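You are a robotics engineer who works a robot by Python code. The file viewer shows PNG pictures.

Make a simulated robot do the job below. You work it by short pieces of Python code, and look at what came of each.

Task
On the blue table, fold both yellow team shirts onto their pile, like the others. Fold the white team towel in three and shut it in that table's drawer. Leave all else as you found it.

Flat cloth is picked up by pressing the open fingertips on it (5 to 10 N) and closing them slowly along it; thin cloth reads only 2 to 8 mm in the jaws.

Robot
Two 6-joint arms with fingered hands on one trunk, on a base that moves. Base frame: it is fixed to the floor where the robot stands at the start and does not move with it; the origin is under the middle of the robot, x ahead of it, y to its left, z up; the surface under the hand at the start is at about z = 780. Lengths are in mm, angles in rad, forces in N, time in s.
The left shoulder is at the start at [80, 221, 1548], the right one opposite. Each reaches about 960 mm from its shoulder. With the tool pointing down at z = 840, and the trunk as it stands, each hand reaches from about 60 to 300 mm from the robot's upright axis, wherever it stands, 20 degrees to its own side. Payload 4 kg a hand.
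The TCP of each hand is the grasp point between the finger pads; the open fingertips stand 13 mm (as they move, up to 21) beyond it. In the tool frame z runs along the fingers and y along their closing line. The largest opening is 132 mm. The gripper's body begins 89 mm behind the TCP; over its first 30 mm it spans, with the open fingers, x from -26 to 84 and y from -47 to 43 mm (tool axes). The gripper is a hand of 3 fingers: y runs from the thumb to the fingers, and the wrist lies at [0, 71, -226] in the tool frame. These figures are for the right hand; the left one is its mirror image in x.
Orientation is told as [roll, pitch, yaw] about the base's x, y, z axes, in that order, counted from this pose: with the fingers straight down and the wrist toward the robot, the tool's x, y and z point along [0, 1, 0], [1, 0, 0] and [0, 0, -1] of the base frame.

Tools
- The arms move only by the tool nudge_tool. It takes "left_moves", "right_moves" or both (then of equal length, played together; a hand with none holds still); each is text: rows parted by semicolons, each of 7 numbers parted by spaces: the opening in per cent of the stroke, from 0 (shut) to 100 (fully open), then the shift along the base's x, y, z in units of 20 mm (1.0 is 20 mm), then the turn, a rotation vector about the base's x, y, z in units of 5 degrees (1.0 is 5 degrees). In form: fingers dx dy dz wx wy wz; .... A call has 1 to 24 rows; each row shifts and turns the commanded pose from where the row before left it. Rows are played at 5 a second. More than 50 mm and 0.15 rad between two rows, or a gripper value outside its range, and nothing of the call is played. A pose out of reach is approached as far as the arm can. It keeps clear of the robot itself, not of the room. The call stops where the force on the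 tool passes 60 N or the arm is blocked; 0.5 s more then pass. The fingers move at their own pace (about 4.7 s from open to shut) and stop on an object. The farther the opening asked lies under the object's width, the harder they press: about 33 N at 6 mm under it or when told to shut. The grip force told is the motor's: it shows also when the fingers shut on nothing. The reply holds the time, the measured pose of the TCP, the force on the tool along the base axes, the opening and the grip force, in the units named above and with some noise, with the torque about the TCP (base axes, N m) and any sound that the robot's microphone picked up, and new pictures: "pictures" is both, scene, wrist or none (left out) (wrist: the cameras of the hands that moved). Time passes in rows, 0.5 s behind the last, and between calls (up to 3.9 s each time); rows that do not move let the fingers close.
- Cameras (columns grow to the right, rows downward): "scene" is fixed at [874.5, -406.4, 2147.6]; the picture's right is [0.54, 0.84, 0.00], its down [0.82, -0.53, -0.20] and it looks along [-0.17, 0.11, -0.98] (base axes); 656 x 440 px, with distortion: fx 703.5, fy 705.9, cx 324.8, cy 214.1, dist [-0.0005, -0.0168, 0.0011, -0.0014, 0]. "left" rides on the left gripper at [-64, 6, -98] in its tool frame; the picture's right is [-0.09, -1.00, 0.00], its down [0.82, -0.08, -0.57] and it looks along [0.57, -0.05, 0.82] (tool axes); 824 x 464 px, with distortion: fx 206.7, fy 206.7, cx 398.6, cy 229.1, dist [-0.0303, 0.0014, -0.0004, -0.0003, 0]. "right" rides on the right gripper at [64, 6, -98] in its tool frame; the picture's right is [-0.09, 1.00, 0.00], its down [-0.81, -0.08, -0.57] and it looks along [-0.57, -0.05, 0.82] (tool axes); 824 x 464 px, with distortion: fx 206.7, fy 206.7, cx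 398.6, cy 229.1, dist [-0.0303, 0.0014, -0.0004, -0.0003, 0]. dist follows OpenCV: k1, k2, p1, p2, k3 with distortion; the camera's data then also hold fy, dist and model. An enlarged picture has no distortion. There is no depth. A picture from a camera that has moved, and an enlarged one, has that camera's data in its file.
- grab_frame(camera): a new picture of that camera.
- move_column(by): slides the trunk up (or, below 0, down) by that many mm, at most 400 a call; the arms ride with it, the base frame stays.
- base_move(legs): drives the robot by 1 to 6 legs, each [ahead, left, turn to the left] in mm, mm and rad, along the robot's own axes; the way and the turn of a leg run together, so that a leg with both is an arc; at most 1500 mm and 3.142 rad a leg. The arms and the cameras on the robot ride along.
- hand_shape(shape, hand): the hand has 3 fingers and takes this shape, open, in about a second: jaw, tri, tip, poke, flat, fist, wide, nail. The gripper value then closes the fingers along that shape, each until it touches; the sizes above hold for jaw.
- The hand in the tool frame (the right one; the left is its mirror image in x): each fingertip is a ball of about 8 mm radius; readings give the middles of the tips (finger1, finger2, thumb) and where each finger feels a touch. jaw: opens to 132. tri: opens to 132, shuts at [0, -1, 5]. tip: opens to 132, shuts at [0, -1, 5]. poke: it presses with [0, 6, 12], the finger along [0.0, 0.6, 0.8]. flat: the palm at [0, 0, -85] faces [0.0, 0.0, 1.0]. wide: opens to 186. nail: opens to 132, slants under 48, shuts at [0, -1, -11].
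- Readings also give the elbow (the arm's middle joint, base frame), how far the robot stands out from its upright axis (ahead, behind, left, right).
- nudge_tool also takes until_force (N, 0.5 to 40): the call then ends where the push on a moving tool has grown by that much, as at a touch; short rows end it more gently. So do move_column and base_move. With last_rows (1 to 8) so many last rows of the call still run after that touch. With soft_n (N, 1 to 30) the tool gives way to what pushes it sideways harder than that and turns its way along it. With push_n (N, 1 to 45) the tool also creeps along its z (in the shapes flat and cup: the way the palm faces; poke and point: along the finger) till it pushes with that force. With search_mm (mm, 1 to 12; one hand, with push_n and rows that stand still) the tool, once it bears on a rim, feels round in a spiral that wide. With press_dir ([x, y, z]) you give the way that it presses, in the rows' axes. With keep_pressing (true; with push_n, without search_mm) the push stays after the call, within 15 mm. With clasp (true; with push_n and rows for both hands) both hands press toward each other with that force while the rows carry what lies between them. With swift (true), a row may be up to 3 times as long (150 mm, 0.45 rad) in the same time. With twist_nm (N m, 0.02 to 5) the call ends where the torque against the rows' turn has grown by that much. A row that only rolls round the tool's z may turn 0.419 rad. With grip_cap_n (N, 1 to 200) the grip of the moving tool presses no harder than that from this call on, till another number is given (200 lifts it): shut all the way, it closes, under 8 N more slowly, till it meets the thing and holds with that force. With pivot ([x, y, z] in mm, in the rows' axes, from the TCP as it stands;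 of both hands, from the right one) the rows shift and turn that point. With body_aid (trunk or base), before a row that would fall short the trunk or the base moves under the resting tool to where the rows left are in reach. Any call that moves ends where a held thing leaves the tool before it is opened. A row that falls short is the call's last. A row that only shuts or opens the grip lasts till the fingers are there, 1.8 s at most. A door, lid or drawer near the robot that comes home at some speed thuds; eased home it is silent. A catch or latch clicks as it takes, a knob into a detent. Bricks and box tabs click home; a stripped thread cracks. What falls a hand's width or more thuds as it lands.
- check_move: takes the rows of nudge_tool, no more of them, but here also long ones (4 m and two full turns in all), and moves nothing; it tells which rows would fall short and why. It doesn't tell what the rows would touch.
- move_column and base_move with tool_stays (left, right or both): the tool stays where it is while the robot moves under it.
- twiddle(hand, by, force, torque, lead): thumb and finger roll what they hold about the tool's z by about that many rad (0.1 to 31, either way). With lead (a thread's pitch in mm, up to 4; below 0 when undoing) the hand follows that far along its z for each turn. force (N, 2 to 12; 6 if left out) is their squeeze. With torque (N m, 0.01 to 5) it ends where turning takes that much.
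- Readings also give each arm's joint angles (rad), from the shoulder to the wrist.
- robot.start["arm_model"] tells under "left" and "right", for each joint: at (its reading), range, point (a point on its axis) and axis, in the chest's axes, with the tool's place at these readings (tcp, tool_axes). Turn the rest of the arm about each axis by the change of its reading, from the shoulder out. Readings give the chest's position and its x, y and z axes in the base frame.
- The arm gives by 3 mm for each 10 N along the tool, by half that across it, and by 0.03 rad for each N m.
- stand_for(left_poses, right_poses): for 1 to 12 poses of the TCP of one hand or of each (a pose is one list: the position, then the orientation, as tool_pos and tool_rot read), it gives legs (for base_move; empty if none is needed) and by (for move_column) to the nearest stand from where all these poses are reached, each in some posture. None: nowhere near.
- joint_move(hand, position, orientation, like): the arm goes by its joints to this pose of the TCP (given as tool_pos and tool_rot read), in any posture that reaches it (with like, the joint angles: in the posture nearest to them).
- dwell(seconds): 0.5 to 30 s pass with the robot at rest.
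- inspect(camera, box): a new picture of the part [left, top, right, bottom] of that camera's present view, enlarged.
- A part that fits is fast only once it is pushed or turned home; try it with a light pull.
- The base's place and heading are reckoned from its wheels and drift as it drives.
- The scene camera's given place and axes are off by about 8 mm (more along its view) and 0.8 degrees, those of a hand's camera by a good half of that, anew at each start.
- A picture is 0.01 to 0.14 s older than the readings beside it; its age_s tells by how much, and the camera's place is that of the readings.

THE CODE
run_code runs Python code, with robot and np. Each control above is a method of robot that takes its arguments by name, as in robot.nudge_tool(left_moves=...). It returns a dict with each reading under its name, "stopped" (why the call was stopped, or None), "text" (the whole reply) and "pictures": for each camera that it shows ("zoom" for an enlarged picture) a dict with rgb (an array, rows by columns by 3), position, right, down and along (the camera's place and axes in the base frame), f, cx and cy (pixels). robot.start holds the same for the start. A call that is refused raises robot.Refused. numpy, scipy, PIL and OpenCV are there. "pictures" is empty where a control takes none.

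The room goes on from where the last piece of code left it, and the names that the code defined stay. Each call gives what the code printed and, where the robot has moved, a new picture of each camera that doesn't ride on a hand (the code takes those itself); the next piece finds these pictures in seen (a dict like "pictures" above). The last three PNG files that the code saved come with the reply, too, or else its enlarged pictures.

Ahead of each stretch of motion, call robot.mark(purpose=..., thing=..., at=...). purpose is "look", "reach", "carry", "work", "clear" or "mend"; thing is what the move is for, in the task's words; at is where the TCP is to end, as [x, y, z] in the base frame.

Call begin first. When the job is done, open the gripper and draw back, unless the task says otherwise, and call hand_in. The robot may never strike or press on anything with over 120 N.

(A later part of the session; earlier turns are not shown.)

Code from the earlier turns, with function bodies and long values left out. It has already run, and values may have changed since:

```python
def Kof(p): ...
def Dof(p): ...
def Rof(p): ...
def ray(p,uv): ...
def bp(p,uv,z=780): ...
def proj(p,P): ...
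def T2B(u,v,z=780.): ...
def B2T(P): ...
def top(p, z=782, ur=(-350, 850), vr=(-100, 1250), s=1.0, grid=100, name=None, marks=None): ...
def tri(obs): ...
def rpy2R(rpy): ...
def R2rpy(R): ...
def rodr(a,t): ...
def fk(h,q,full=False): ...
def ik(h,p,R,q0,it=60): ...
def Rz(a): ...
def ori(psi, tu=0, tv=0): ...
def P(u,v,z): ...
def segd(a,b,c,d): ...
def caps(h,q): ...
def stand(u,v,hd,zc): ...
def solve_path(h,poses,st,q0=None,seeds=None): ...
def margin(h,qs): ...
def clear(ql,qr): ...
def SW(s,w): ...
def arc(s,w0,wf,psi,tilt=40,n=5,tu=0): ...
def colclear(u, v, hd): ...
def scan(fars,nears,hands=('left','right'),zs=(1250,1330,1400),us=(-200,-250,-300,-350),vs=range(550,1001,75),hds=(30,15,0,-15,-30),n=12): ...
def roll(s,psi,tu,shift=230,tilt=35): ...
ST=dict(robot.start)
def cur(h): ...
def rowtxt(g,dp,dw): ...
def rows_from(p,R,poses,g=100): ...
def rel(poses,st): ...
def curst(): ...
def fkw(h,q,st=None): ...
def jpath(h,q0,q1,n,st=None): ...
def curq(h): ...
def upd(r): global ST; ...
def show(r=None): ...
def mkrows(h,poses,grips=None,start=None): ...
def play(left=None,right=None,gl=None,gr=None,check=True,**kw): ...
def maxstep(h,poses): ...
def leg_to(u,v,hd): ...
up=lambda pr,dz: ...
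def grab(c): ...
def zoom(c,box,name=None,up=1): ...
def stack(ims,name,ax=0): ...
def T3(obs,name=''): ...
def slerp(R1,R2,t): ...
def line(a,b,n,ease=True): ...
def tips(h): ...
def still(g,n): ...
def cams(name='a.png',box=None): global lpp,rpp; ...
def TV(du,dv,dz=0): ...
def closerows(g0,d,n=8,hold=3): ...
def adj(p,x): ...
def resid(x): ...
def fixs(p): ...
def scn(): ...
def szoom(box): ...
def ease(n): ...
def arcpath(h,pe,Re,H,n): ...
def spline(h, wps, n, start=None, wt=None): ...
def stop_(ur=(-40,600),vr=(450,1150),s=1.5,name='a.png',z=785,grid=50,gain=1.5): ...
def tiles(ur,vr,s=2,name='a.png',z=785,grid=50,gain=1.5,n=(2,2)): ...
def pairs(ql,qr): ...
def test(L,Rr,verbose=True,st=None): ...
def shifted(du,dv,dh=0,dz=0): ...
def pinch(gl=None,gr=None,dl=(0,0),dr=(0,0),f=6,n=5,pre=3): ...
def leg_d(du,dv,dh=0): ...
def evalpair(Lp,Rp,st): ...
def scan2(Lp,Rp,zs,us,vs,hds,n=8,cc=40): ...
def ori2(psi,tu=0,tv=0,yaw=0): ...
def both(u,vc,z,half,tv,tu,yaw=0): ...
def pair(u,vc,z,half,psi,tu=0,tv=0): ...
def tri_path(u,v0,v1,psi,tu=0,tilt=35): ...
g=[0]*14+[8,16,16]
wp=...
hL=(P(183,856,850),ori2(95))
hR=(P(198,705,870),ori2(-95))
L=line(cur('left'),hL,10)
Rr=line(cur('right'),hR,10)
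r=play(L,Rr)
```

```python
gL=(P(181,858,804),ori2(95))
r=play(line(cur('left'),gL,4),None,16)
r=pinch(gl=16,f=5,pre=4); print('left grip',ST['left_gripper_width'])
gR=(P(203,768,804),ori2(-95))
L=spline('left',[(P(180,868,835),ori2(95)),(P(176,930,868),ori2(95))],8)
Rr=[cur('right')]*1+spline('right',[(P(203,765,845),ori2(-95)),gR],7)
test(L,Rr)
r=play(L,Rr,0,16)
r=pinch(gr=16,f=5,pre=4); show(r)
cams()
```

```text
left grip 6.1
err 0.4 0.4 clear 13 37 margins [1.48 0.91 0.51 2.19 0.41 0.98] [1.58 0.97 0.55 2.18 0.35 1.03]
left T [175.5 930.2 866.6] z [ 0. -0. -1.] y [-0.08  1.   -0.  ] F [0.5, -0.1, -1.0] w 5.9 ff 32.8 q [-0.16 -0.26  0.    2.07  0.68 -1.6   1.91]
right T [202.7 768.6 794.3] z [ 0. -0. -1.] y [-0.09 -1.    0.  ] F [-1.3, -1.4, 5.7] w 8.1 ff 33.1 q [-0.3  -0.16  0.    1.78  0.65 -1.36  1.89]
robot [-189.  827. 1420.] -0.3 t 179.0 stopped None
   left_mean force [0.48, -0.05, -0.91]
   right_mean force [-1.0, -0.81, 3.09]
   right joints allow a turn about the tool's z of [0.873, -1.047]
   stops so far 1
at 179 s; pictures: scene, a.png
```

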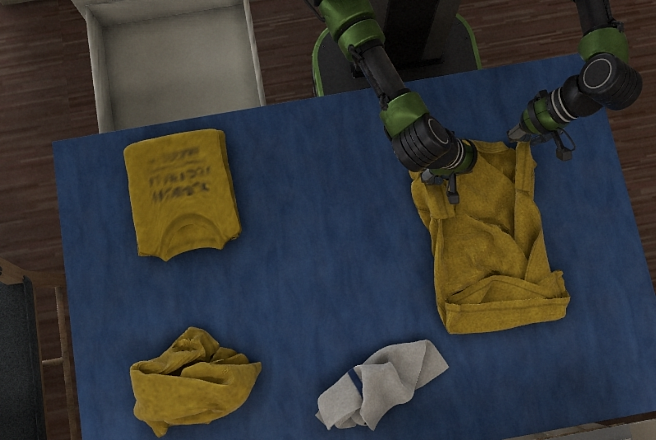

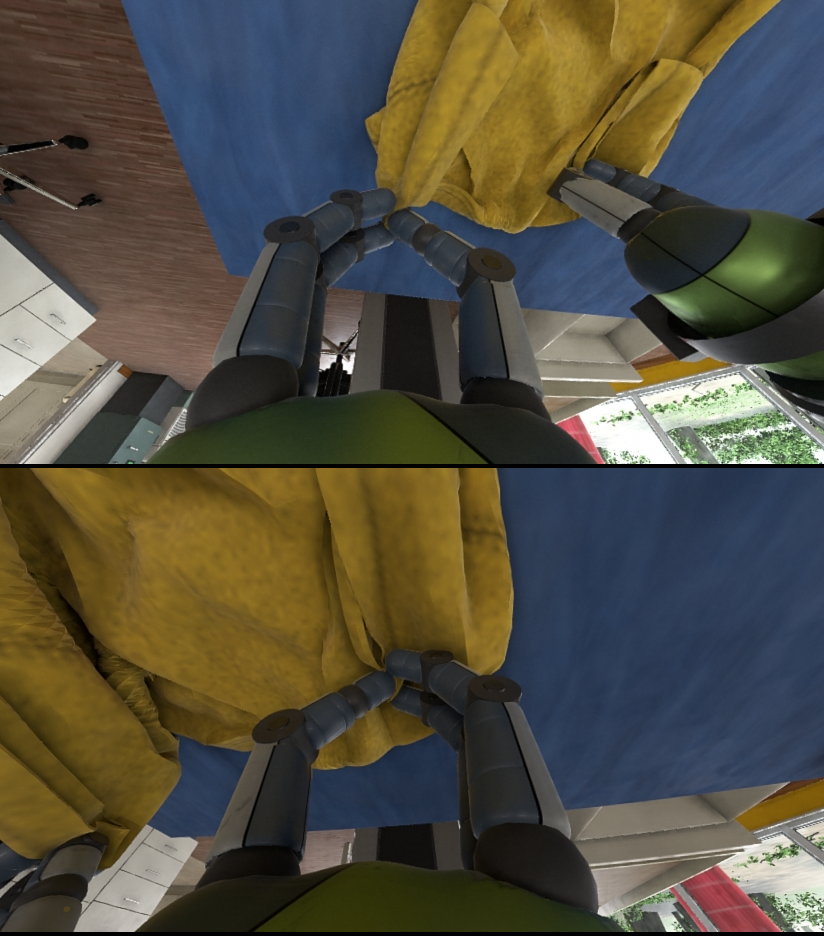

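```python
robot.mark(purpose='mend',thing='flat yellow team shirt: spread the sleeves and free the neck',at=[float(x) for x in P(40,1065,815)])
L=spline('left',[(P(170,985,915),ori2(95)),(P(140,1055,940),ori2(95,0,-10))],14)
Rr=spline('right',[(P(198,750,840),ori2(-95)),(P(178,680,910),ori2(-95)),(P(140,595,940),ori2(-95,0,10))],14)
test(L,Rr)
r=play(L,Rr); show(r)
cams()
```

```text
err 51.8 57.2 clear 76 9 margins [1.42 0.89 0.32 1.88 0.   1.09] [1.42 0.91 0.33 1.88 0.   1.07]
left hand would fall short: row 11, 12, 13, 14 (row 11: joint 5 at its end (1 is at the shoulder); short by 6.0 mm and 0.017 rad; the last pose is in reach with the trunk moved by 100.0 mm; with body_aid the robot looks for a place from which the rows are in reach)
right hand would fall short: row 12, 13, 14 (row 12: joint 5 at its end (1 is at the shoulder); short by 9.0 mm and 0.017 rad; the last pose is in reach with the trunk moved by 100.0 mm; with body_aid the robot looks for a place from which the rows are in reach)
left fingertips at the last pose, as now bent (base frame): [[772.0, 279.0, 935.0], [749.0, 285.0, 936.0], [758.0, 272.0, 940.0]]
right fingertips at the last pose, as now bent (base frame): [[588.0, -158.0, 935.0], [566.0, -147.0, 935.0], [582.0, -143.0, 939.0]]
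Traceback (most recent call last):
  File "code71", line 6, in <module>
    r=play(L,Rr); show(r)
  File "code12", line 31, in play
    print(c['text']); raise RuntimeError('short')
                      ^^^^^^^^^^^^^^^^^^^^^^^^^^^
RuntimeError: short
at 179 s; pictures: scene
```

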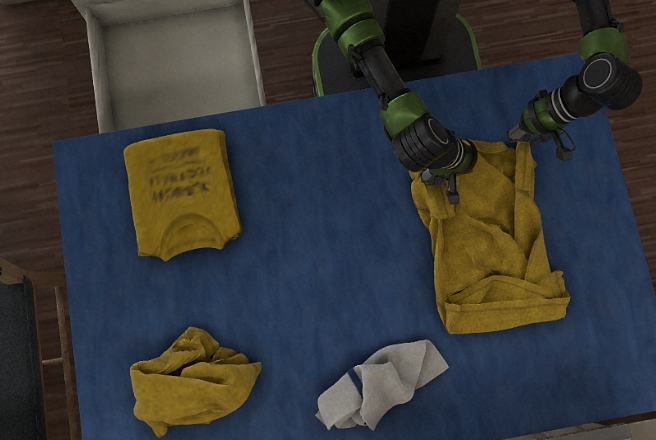

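```python
for psi,tu in ((110,10),(125,0),(125,15),(140,0),(110,25)):
    print(psi,tu,end=' ')
    test([(P(140,1055,940),ori2(psi,tu)),(P(10,1070,925),ori2(psi,tu)),(P(35,1070,815),ori2(psi,tu))],[(P(140,595,940),ori2(-psi,tu)),(P(10,580,925),ori2(-psi,tu)),(P(35,580,815),ori2(-psi,tu))])
```

```text
110 10 err 0.3 1.3 clear -76 -132 margins [0.89 0.37 0.06 2.09 0.01 1.29] [0.89 0.39 0.06 2.08 0.   1.3 ]
125 0 err 0.1 0.1 clear -4 -88 margins [1.1  0.4  0.05 2.15 0.18 0.92] [1.08 0.42 0.05 2.15 0.16 0.93]
125 15 err 0.1 0.1 clear -117 -162 margins [0.61 0.29 0.07 2.02 0.05 1.22] [0.61 0.31 0.07 2.02 0.04 1.23]
140 0 err 0.1 0.1 clear -33 -90 margins [1.09 0.34 0.03 2.17 0.38 0.71] [1.08 0.35 0.03 2.17 0.36 0.72]
110 25 err 126.1 126.2 clear -125 -188 margins [0.32 0.31 0.09 1.97 0.   1.64] [0.34 0.33 0.1  1.96 0.   1.64]
at 179 s; pictures: none, as the robot has not moved
```

```python
L=spline('left',[(P(178,985,912),ori2(105,3)),(P(180,1055,935),ori2(118,6))],14)
Rr=spline('right',[(P(200,750,840),ori2(-97)),(P(190,680,908),ori2(-105,3)),(P(180,595,935),ori2(-118,6))],14)
wl,wr,d,db=test(L,Rr)
r=play(L,Rr); show(r)
cams()
```

```text
err 0.3 0.3 clear 74 6 margins [1.58 0.83 0.26 2.15 0.33 1.05] [1.57 0.84 0.27 2.14 0.32 1.01]
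left T [ 179.9 1054.7  935.1] z [ 0.1 -0.  -1. ] y [-0.47  0.88 -0.05] F [0.7, -0.4, -0.8] w 5.6 ff 33.0 q [ 0.3  -0.33  0.    2.31  0.72 -1.69  1.94]
right T [179.9 595.3 933.4] z [ 0.1  -0.   -0.99] y [-0.47 -0.88 -0.05] F [-0.3, 0.4, -0.3] w 7.9 ff 32.9 q [ 0.3  -0.32  0.    2.31  0.72 -1.69  1.92]
robot [-189.  827. 1420.] -0.3 t 182.2 stopped None
   left joints allow a turn about the tool's z of [0.349, -0.873]
   right joints allow a turn about the tool's z of [0.873, -0.349]
   stops so far 1
at 183 s; pictures: scene, a.png
```

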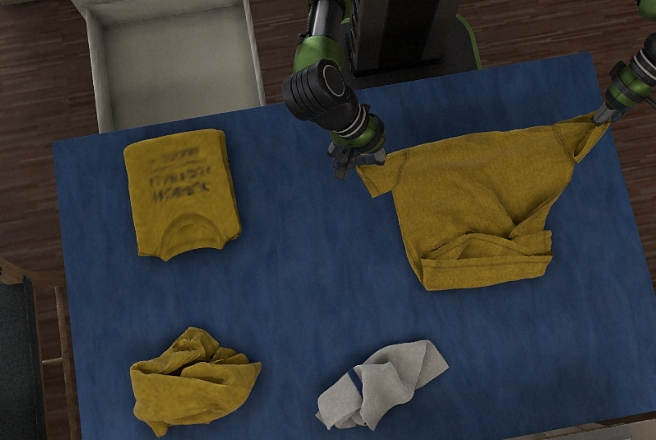

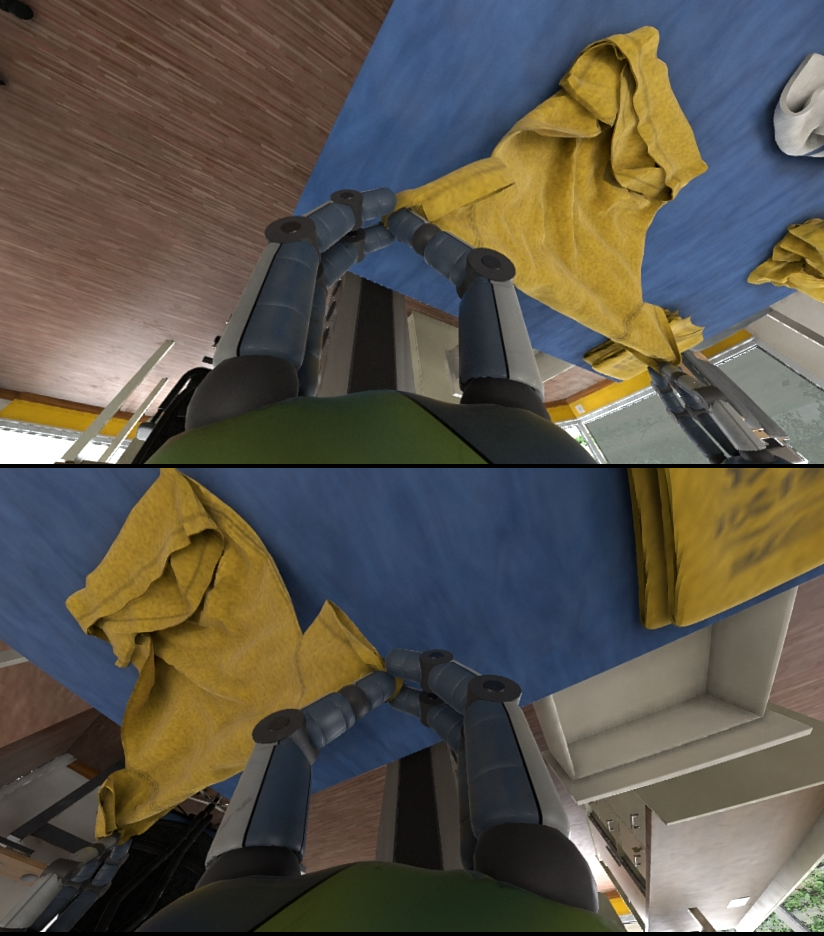

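```python
def sym(u,z,half,psi,tu,tv=0,vc=825): return (P(u,vc+half,z),ori2(psi,tu,-tv)),(P(u,vc-half,z),ori2(-psi,tu,tv))
def run2(wp,n,wt=None,g=None,go=True,**kw):
    L=spline('left',[w[0] for w in wp],n,wt=wt);Rr=spline('right',[w[1] for w in wp],n,wt=wt)
    wl,wr,d,db=test(L,Rr);ms=maxstep('left',L),maxstep('right',Rr)
    if not go: print(ms); return
    if max(wl,wr)>2 or d<3: print('NOT RUN',ms); return None
    r=play(L,Rr,g,g,**kw); show(r); return r
run2([sym(290,1050,232,108,35),sym(400,1225,232,97,62)],18,go=False)
stB=stand(-340,827,0,1420)
wp=[sym(430,1215,232,97,62),sym(240,1010,232,108,35),sym(120,900,232,118,12),sym(30,815,232,118,6)]
test([w[0] for w in wp],[w[1] for w in wp],st=stB)
```

```text
err 0.3 0.3 clear 268 7 margins [1.58 0.84 0.15 1.94 0.33 1.07] [1.57 0.85 0.16 1.93 0.33 1.09]
((np.float64(26.066010595048006), np.float64(0.08151347463764279)), (np.float64(26.131219134828854), np.float64(0.08079296550137464)))
err 0.2 0.2 clear 255 0 margins [1.58 0.79 0.51 1.99 0.52 1.15] [1.56 0.8  0.51 1.98 0.51 1.17]
at 183 s; pictures: none, as the robot has not moved
```

```python
r=run2([sym(290,1050,232,108,35),sym(430,1235,232,97,62)],18)
r=upd(robot.base_move(legs=[leg_d(-150,0)])); show(r)
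cams()
```

```text
err 0.3 0.3 clear 267 7 margins [1.58 0.84 0.17 1.96 0.33 1.08] [1.57 0.85 0.17 1.95 0.33 1.09]
left T [ 430.5 1057.5 1235.1] z [ 0.88 -0.   -0.47] y [-0.05  0.99 -0.11] F [2.2, 0.0, 1.3] w 5.2 ff 33.0 q [ 0.24  0.25  0.    2.33  0.91 -1.52  1.52]
right T [ 430.1  592.6 1234.8] z [ 0.88 -0.   -0.47] y [-0.06 -0.99 -0.11] F [-0.1, 3.1, -1.9] w 7.7 ff 33.1 q [ 0.24  0.25  0.    2.33  0.91 -1.52  1.52]
robot [-189.  827. 1420.] -0.3 t 187.3 stopped None
   left joints allow a turn about the tool's z of [0.698, -1.396]
   right joints allow a turn about the tool's z of [1.396, -0.698]
   stops so far 1
left T [ 282.4 1056.7 1234.4] z [ 0.88 -0.   -0.47] y [-0.05  0.99 -0.11] F [1.9, 0.5, 2.1] w 5.2 ff 32.6 q [ 0.24  0.25  0.    2.33  0.91 -1.52  1.52]
right T [ 282.1  592.7 1234.1] z [ 0.88 -0.   -0.47] y [-0.06 -0.99 -0.11] F [0.4, 3.2, -0.9] w 7.7 ff 32.9 q [ 0.24  0.25  0.    2.32  0.91 -1.52  1.52]
robot [-340.  825. 1420.] -0.2 t 189.9 stopped None
   stops so far 1
at 192 s; pictures: scene, a.png
```

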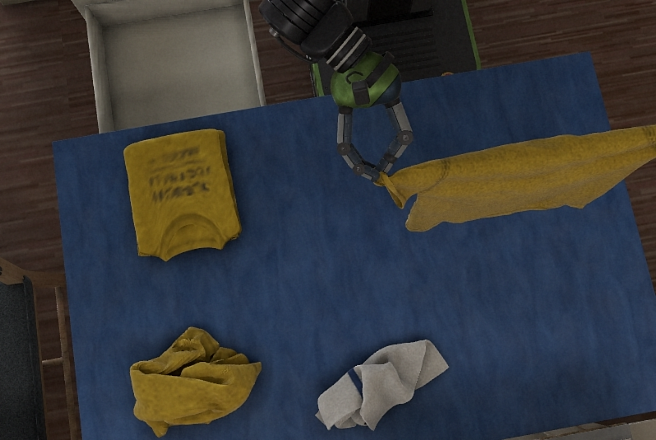

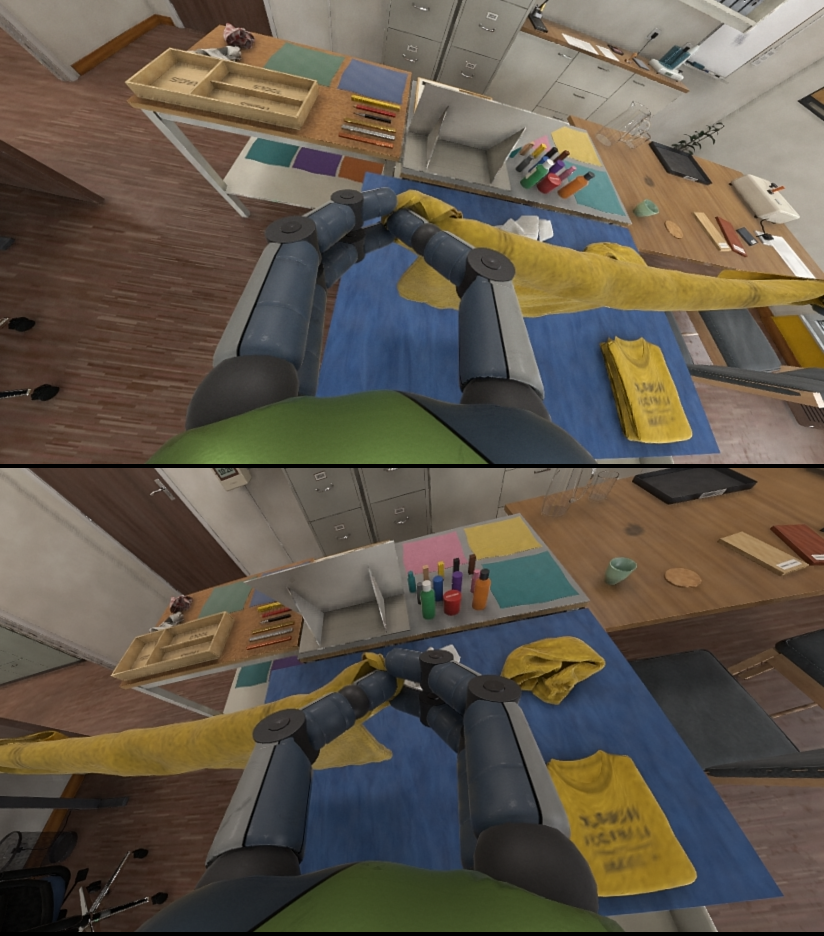

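```python
wp=[sym(390,1222,232,97,62),sym(395,1175,232,97,58),sym(270,1055,232,105,38),sym(140,950,232,116,14),sym(-15,935,232,122,3)]
r=run2(wp,24,wt=[110,60,170,170,155])
cams()
_=tiles((-100,520),(540,1110),1.4,'b.png')
```

```text
err 0.3 0.3 clear 229 -9 margins [1.53 0.72 0.17 1.97 0.32 1.04] [1.52 0.73 0.18 1.96 0.31 1.05]
left hand would fall short: row 24 (row 24: the arm would meet the robot's body; short by 17.0 mm and 0.017 rad; the last pose is in reach with the trunk moved by -50.0 mm; with body_aid the robot looks for a place from which the rows are in reach)
right hand would fall short: row 24 (row 24: the arm would meet the robot's body; short by 17.0 mm and 0.017 rad; the last pose is in reach with the trunk moved by -50.0 mm; with body_aid the robot looks for a place from which the rows are in reach)
left fingertips at the last pose, as now bent (base frame): [[626.0, 348.0, 933.0], [603.0, 344.0, 932.0], [616.0, 336.0, 935.0]]
right fingertips at the last pose, as now bent (base frame): [[437.0, -101.0, 934.0], [424.0, -81.0, 933.0], [439.0, -85.0, 936.0]]
Traceback (most recent call last):
  File "code76", line 3, in <module>
    r=run2(wp,24,wt=[110,60,170,170,155])
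  File "code74", line 8, in run2
    r=play(L,Rr,g,g,**kw); show(r); return r
  File "code12", line 31, in play
    print(c['text']); raise RuntimeError('short')
                      ^^^^^^^^^^^^^^^^^^^^^^^^^^^
RuntimeError: short
at 193 s; pictures: scene
```

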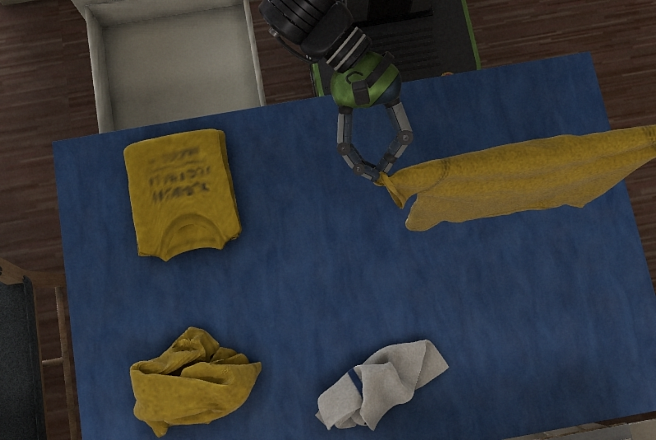

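```python
for psi,tu,tv in ((122,3,-10),(112,0,-10),(115,-5,-8),(125,-5,-15),(122,-5,0)):
    print(psi,tu,tv,end=' ');wp=[sym(-15,935,232,psi,tu,tv),sym(-5,860,232,psi,tu,tv),sym(25,812,232,psi,tu,tv)]
    test([w[0] for w in wp],[w[1] for w in wp])
```

```text
122 3 -10 err 0.2 0.2 clear 271 14 margins [1.72 0.68 0.14 2.38 0.41 0.96] [1.7  0.69 0.14 2.37 0.4  0.97]
112 0 -10 err 0.2 0.2 clear 277 13 margins [1.71 0.75 0.18 2.34 0.22 1.06] [1.7  0.76 0.18 2.34 0.21 1.07]
115 -5 -8 err 0.2 0.2 clear 280 13 margins [1.69 0.8  0.21 2.32 0.16 0.97] [1.68 0.81 0.22 2.31 0.15 0.98]
125 -5 -15 err 0.2 0.2 clear 297 25 margins [1.84 0.76 0.18 2.53 0.3  0.79] [1.82 0.77 0.18 2.53 0.29 0.81]
122 -5 0 err 0.2 0.2 clear 258 2 margins [1.57 0.8  0.22 2.2  0.19 0.91] [1.56 0.8  0.23 2.19 0.18 0.92]
at 193 s; pictures: none, as the robot has not moved
```

```python
wp=[sym(390,1222,232,97,62),sym(395,1175,232,97,58),sym(270,1055,232,105,38),sym(140,950,232,114,14,-5),sym(-15,935,233,116,2,-10)]
r=run2(wp,24,wt=[110,60,170,170,155])
cams()
_=tiles((-100,520),(540,1110),1.4,'b.png')
```

```text
err 0.3 0.3 clear 272 11 margins [1.65 0.73 0.15 1.97 0.31 1.03] [1.64 0.74 0.16 1.96 0.3  1.05]
left T [ -16.5 1057.8  935.8] z [ 0.03  0.17 -0.98] y [-0.44  0.89  0.14] F [0.4, 0.1, -0.4] w 5.0 ff 32.8 q [ 0.17 -0.43  0.    2.42  0.51 -1.7   1.96]
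right T [-16.5 592.  935.9] z [ 0.03 -0.17 -0.98] y [-0.44 -0.88  0.14] F [-0.2, 0.3, 0.1] w 7.7 ff 33.0 q [ 0.18 -0.42  0.    2.42  0.51 -1.71  1.96]
robot [-340.  825. 1420.] -0.2 t 198.3 stopped None
   left joints allow a turn about the tool's z of [0.349, -0.873]
   right joints allow a turn about the tool's z of [0.873, -0.349]
   stops so far 1
at 199 s; pictures: scene, a.png, b.png
```

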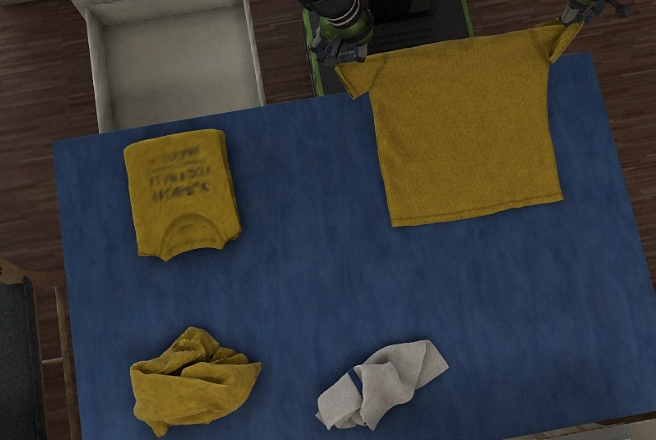

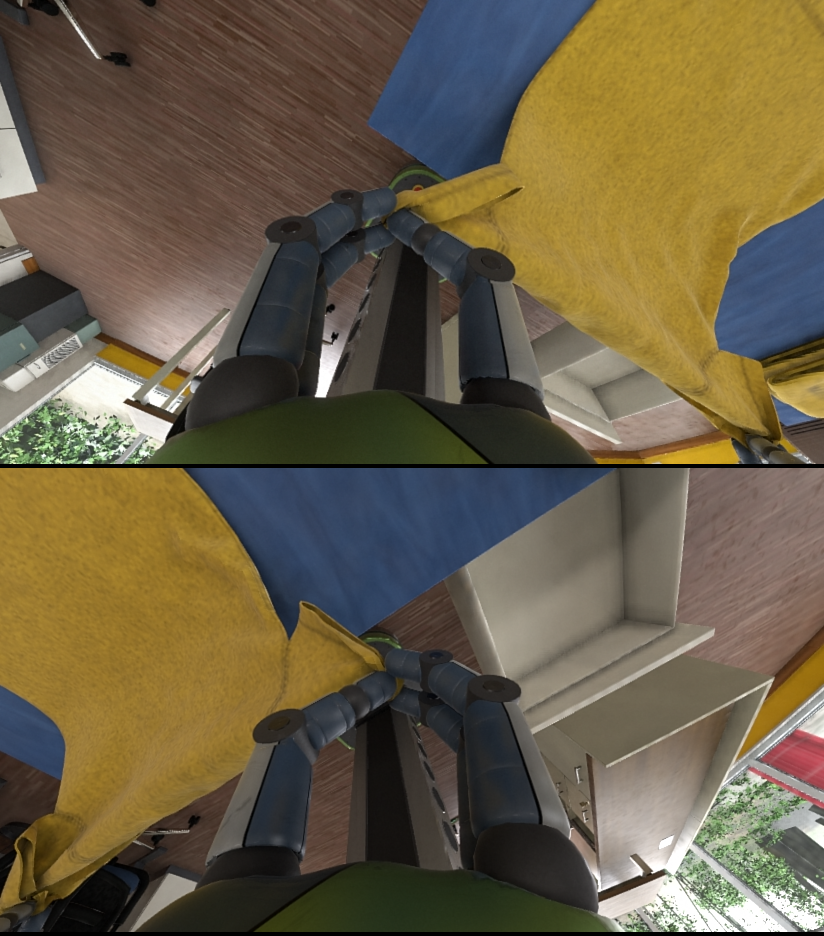

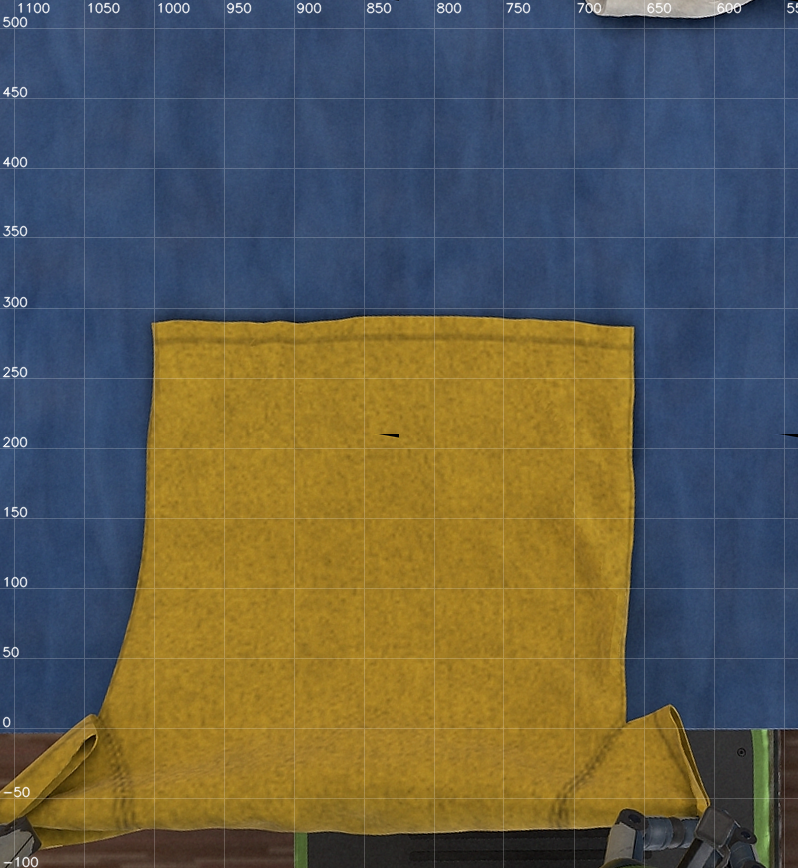

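```python
wp=[sym(-28,885,233,116,0,-10),sym(5,838,233,116,0,-10),sym(68,812,233,116,0,-8)]
r=run2(wp,12)
cams()
_=tiles((-140,400),(540,1110),1.4,'b.png')
```

```text
err 0.3 0.3 clear 266 11 margins [1.7  0.69 0.17 2.34 0.33 1.05] [1.69 0.69 0.17 2.33 0.32 1.06]
left T [  67.4 1058.   812.3] z [-0.    0.14 -0.99] y [-0.44  0.89  0.13] F [0.1, 0.2, -0.5] w 5.0 ff 32.6 q [ 0.14 -0.22  0.    1.9   0.52 -1.45  1.86]
right T [ 67.8 592.3 812.1] z [ 0.   -0.14 -0.99] y [-0.44 -0.89  0.13] F [-0.4, 0.0, 0.6] w 7.7 ff 33.5 q [ 0.14 -0.22  0.    1.9   0.52 -1.45  1.85]
robot [-340.  825. 1420.] -0.2 t 201.7 stopped None
   left joints allow a turn about the tool's z of [0.873, -0.873]
   right joints allow a turn about the tool's z of [0.873, -0.873]
   stops so far 1
at 202 s; pictures: scene, a.png, b.png
```

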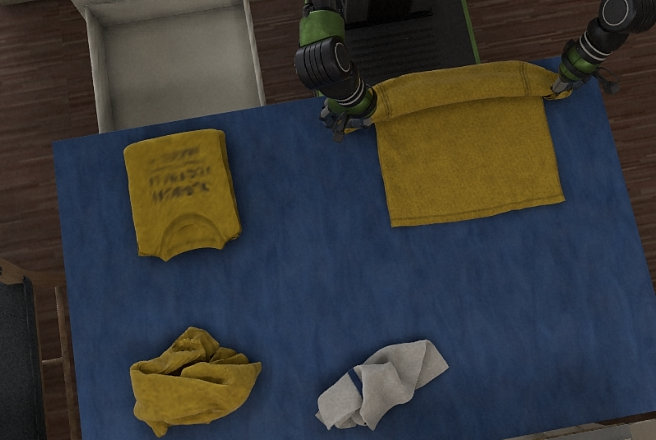

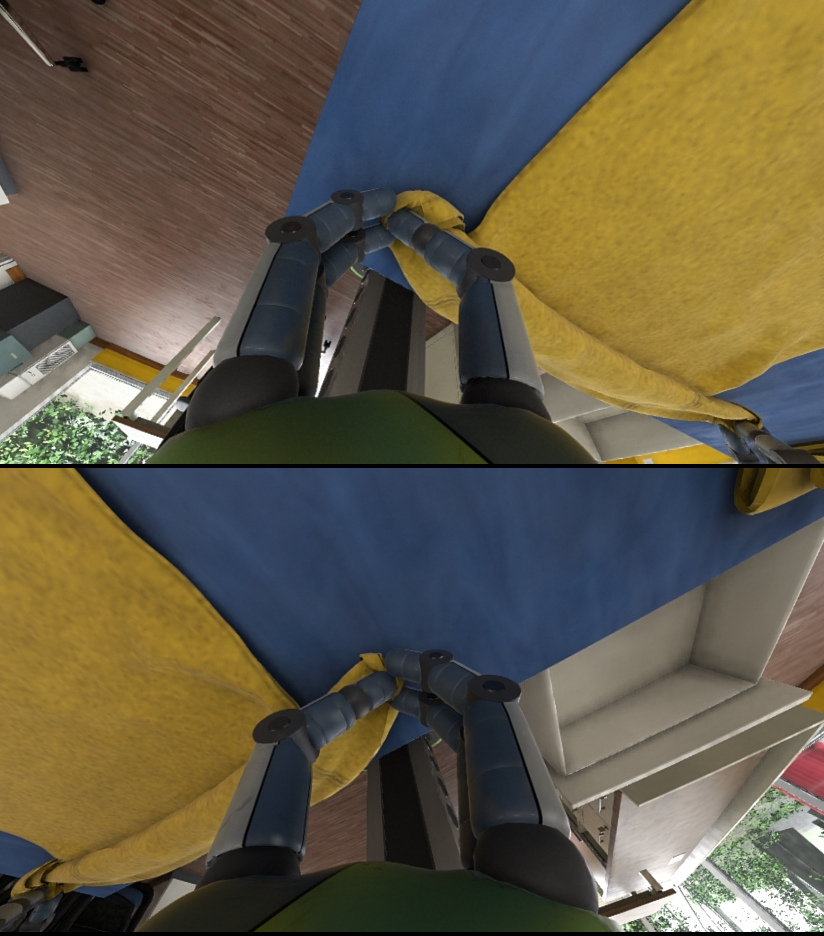

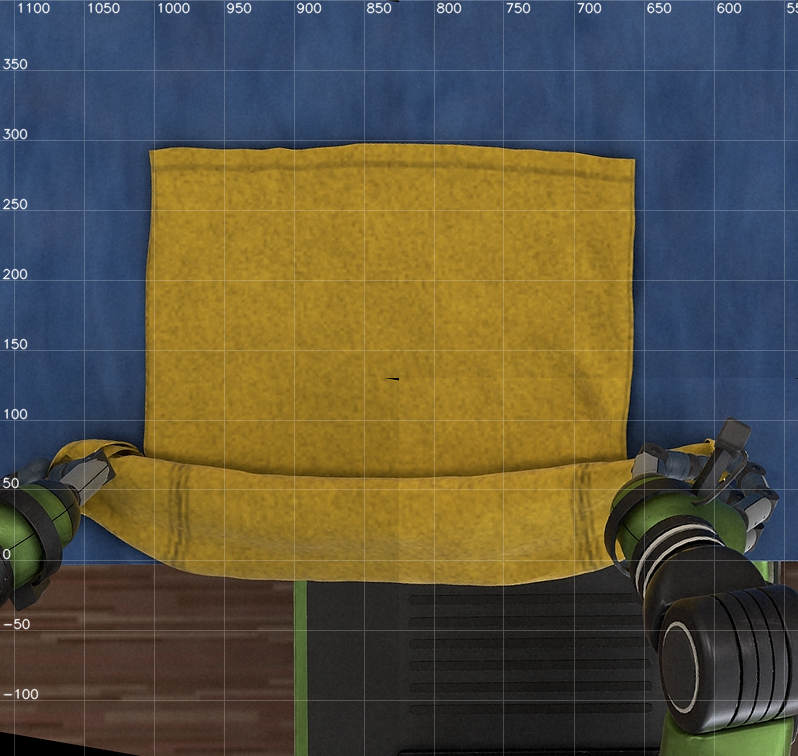

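```python
a=cur('left');b=cur('right')
w0=sym(70,850,236,116,0,-8); w1=(P(122,988,875),ori2(98)),(P(118,672,875),ori2(-98))
L=[a]*3+spline('left',[w0[0],w1[0]],10,start=a);Rr=[b]*3+spline('right',[w0[1],w1[1]],10,start=b)
test(L,Rr)
robot.mark(purpose='mend',thing='flat yellow team shirt: take the hem corners to draw it flat',at=[float(x) for x in P(270,987,798)])
g=[8,16,16]+[16]*10
r=play(L,Rr,g,g)
r=upd(robot.base_move(legs=[leg_to(-192,827,0)])); show(r)
cams()
stack([top(lpp,z=783,ur=(200,340),vr=(930,1050),s=4,grid=20),top(rpp,z=783,ur=(200,340),vr=(610,730),s=4,grid=20)],'b.png',1)
```

```text
err 0.3 0.4 clear 206 26 margins [1.7  0.94 0.57 2.16 0.3  1.1 ] [1.7  0.94 0.58 2.16 0.3  1.11]
left T [272.3 990.8 874.8] z [-0. -0. -1.] y [-0.15  0.99 -0.  ] F [1.2, -0.2, -0.6] w 20.5 ff 0.2 q [ 0.04 -0.02  0.    1.87  0.7  -1.71  1.84]
right T [269.8 674.6 875.1] z [-0.    0.01 -1.  ] y [-0.13 -0.99 -0.01] F [-0.8, -0.4, -0.3] w 20.7 ff 0.1 q [ 0.01 -0.03  0.    1.87  0.7  -1.7   1.84]
robot [-190.  825. 1420.] -0.1 t 208.0 stopped None
   stops so far 1
at 208 s; pictures: scene, a.png, b.png
```

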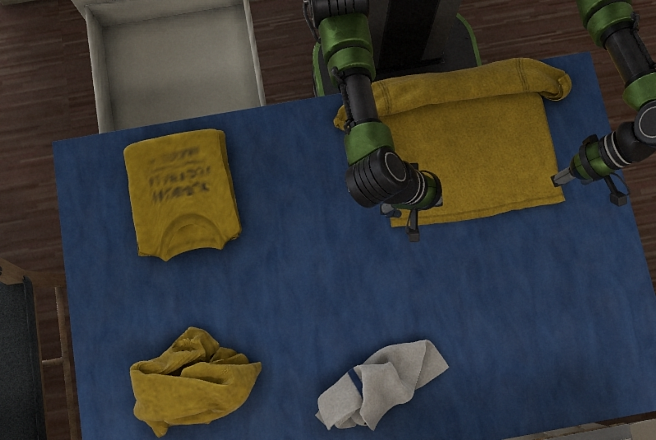

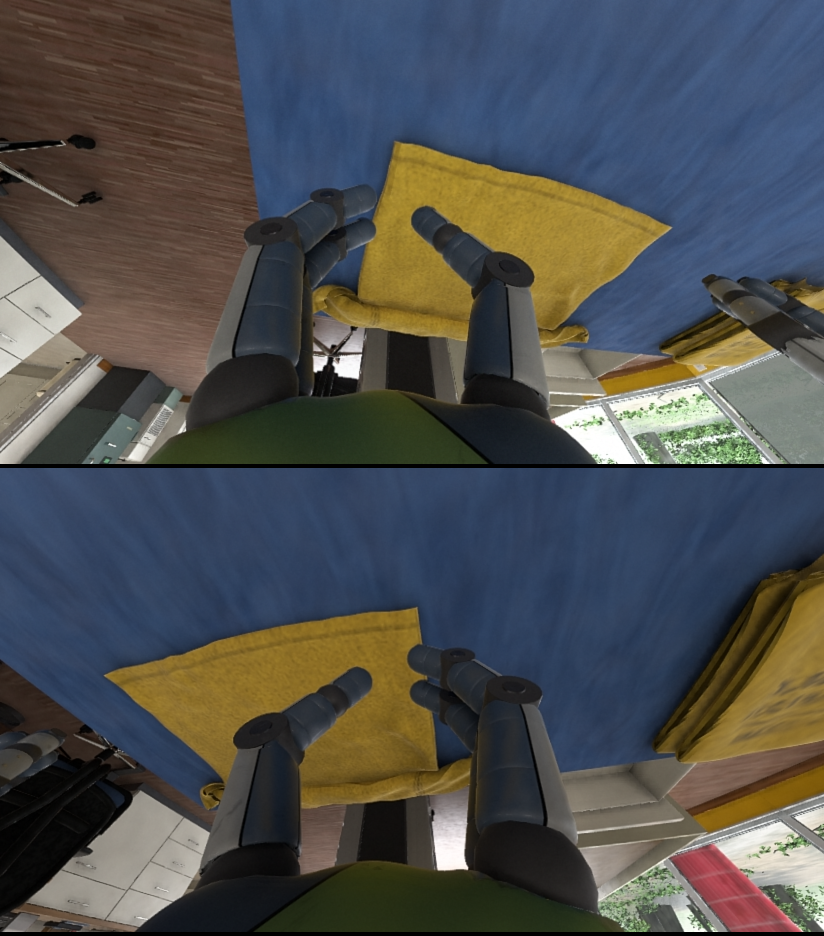

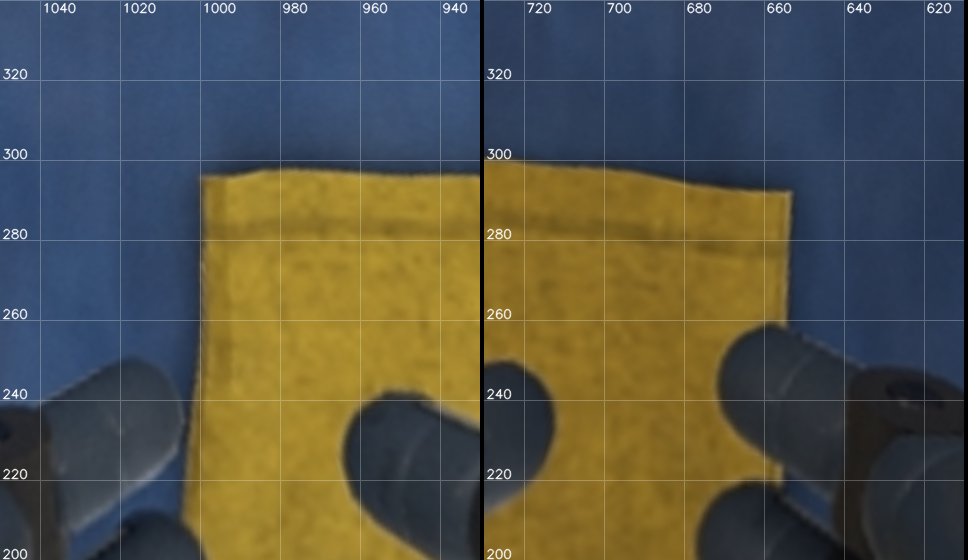

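```python
gL=(P(277,986,799),ori2(92)); gR=(P(273,668,799),ori2(-92))
r=play(line(cur('left'),gL,6),line(cur('right'),gR,6),14,14)
r=pinch(14,14,(0,-3),(0,3),f=6,pre=4); print(ST['left_gripper_width'],ST['right_gripper_width'])
robot.mark(purpose='mend',thing='flat yellow team shirt: draw it flat by the hem',at=[float(x) for x in P(490,985,815)])
r=run2([sym(295,840,159,94,0,0,827),sym(350,905,160,96,2,0,827),sym(400,900,160,96,4,0,827)],12)
cams()
_=tiles((-100,460),(540,1110),1.4,'b.png')
```

```text
5.6 6.5
err 0.3 0.3 clear 203 60 margins [1.85 1.17 0.84 2.16 0.27 1.18] [1.84 1.16 0.84 2.15 0.27 1.19]
left T [400.  986.5 897.3] z [ 0.07  0.   -1.  ] y [-0.1   0.99 -0.01] F [0.2, -0.1, -0.6] w 5.6 ff 32.9 q [ 0.02  0.29  0.    1.55  0.7  -1.66  1.76]
right T [400.3 667.5 898. ] z [ 0.07  0.   -1.  ] y [-0.1  -0.99 -0.01] F [-0.7, 0.4, -0.1] w 6.1 ff 33.6 q [ 0.02  0.29  0.    1.55  0.7  -1.66  1.76]
robot [-190.  825. 1420.] -0.1 t 218.0 stopped None
   left joints allow a turn about the tool's z of [0.524, -1.222]
   right joints allow a turn about the tool's z of [1.222, -0.524]
   stops so far 1
at 219 s; pictures: scene, a.png, b.png
```

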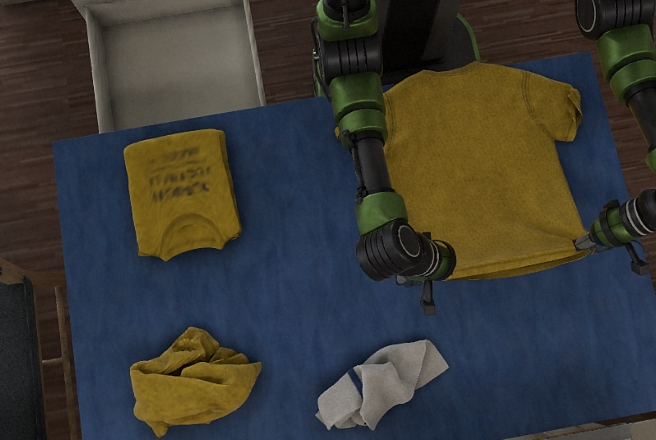

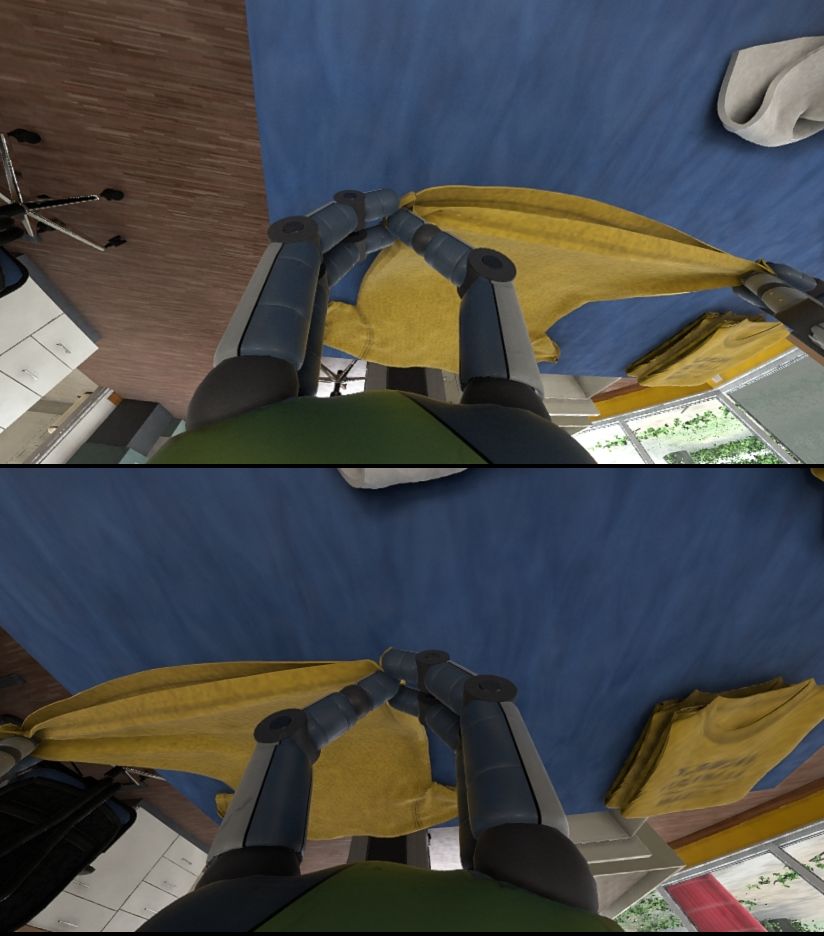

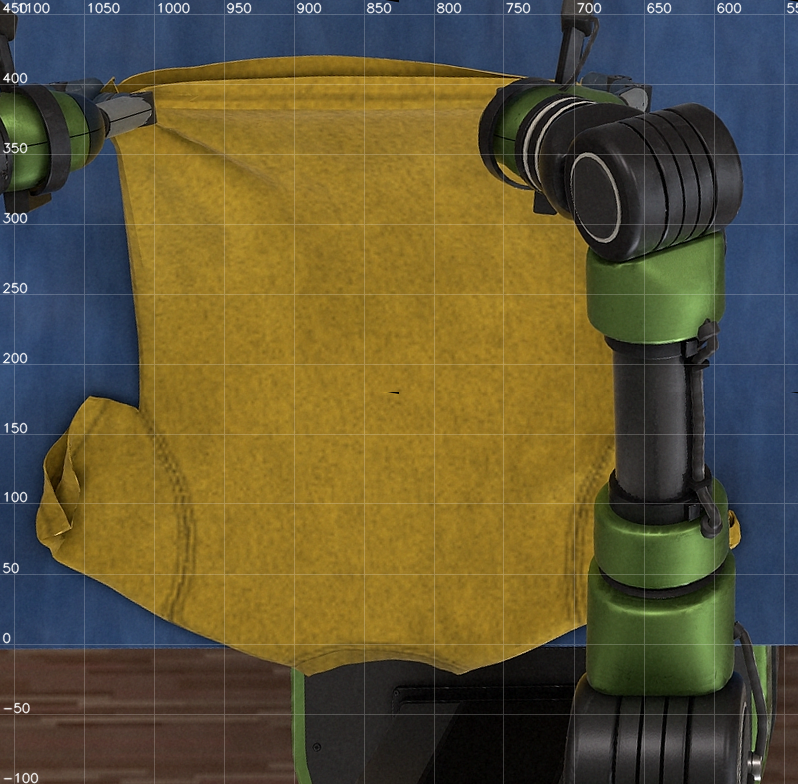

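```python
wp=[sym(452,850,161,96,2,0,828),sym(487,810,162,96,0,0,829)]
r=run2(wp,8)
a=cur('left');b=cur('right')
hL=(P(150,1075,880),ori2(112,0,8));hR=(P(150,590,880),ori2(-112,0,-8))
L=[a]*3+spline('left',[(a[0]+TV(-4,6,45),a[1]),(P(330,1035,900),ori2(104,0,4)),hL],18,start=a)
Rr=[b]*3+spline('right',[(b[0]+TV(-6,-2,45),b[1]),(P(330,628,900),ori2(-104,0,-4)),hR],18,start=b)
test(L,Rr)
robot.mark(purpose='reach',thing='flat yellow team shirt (cuffs)',at=[float(x) for x in P(110,1075,798)])
g=[8,15,15]+[15]*18
r=play(L,Rr,g,g); show(r)
cams()
_=tiles((-60,560),(520,1140),1.5,'b.png')
stack([top(lpp,z=785,ur=(20,240),vr=(980,1140),s=3,grid=20),top(rpp,z=785,ur=(20,240),vr=(520,680),s=3,grid=20)],'c.png',1)
```

```text
err 0.1 0.1 clear 210 128 margins [1.85 1.47 0.61 2.14 0.37 1.26] [1.84 1.47 0.62 2.14 0.37 1.26]
left T [487.5 991.6 810.3] z [ 0. -0. -1.] y [-0.11  0.99 -0.  ] F [0.7, -0.4, -0.1] w 5.2 ff 33.3 q [ 0.02  0.65  0.    0.71  0.72 -1.36  1.5 ]
right T [487.6 667.  809. ] z [ 0. -0. -1.] y [-0.1  -0.99  0.  ] F [0.1, -0.1, 0.3] w 6.1 ff 33.2 q [ 0.02  0.65  0.    0.71  0.71 -1.35  1.5 ]
robot [-190.  825. 1420.] -0.1 t 221.8 stopped None
   left joints allow a turn about the tool's z of [0.349, -1.222]
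   right joints allow a turn about the tool's z of [1.222, -0.349]
   stops so far 1
err 0.0 0.0 clear 214 7 margins [1.62 0.79 0.35 2.14 0.25 1.11] [1.65 0.78 0.35 2.14 0.26 1.09]
left T [ 149.2 1074.6  879.4] z [-0.    0.14 -0.99] y [-0.37  0.92  0.13] F [0.4, 0.6, 0.0] w 19.1 ff 0.0 q [ 0.25 -0.37  0.    2.21  0.56 -1.7   1.8 ]
right T [149.  590.1 881.2] z [-0.   -0.14 -0.99] y [-0.38 -0.92  0.13] F [-0.4, -0.2, -0.2] w 19.1 ff 0.1 q [ 0.22 -0.38  0.    2.22  0.56 -1.67  1.83]
robot [-190.  825. 1420.] -0.1 t 228.4 stopped None
   left joints allow a turn about the tool's z of [0.349, -1.047]
   right joints allow a turn about the tool's z of [1.047, -0.349]
   stops so far 1
at 228 s; pictures: scene, a.png, b.png, c.png
```

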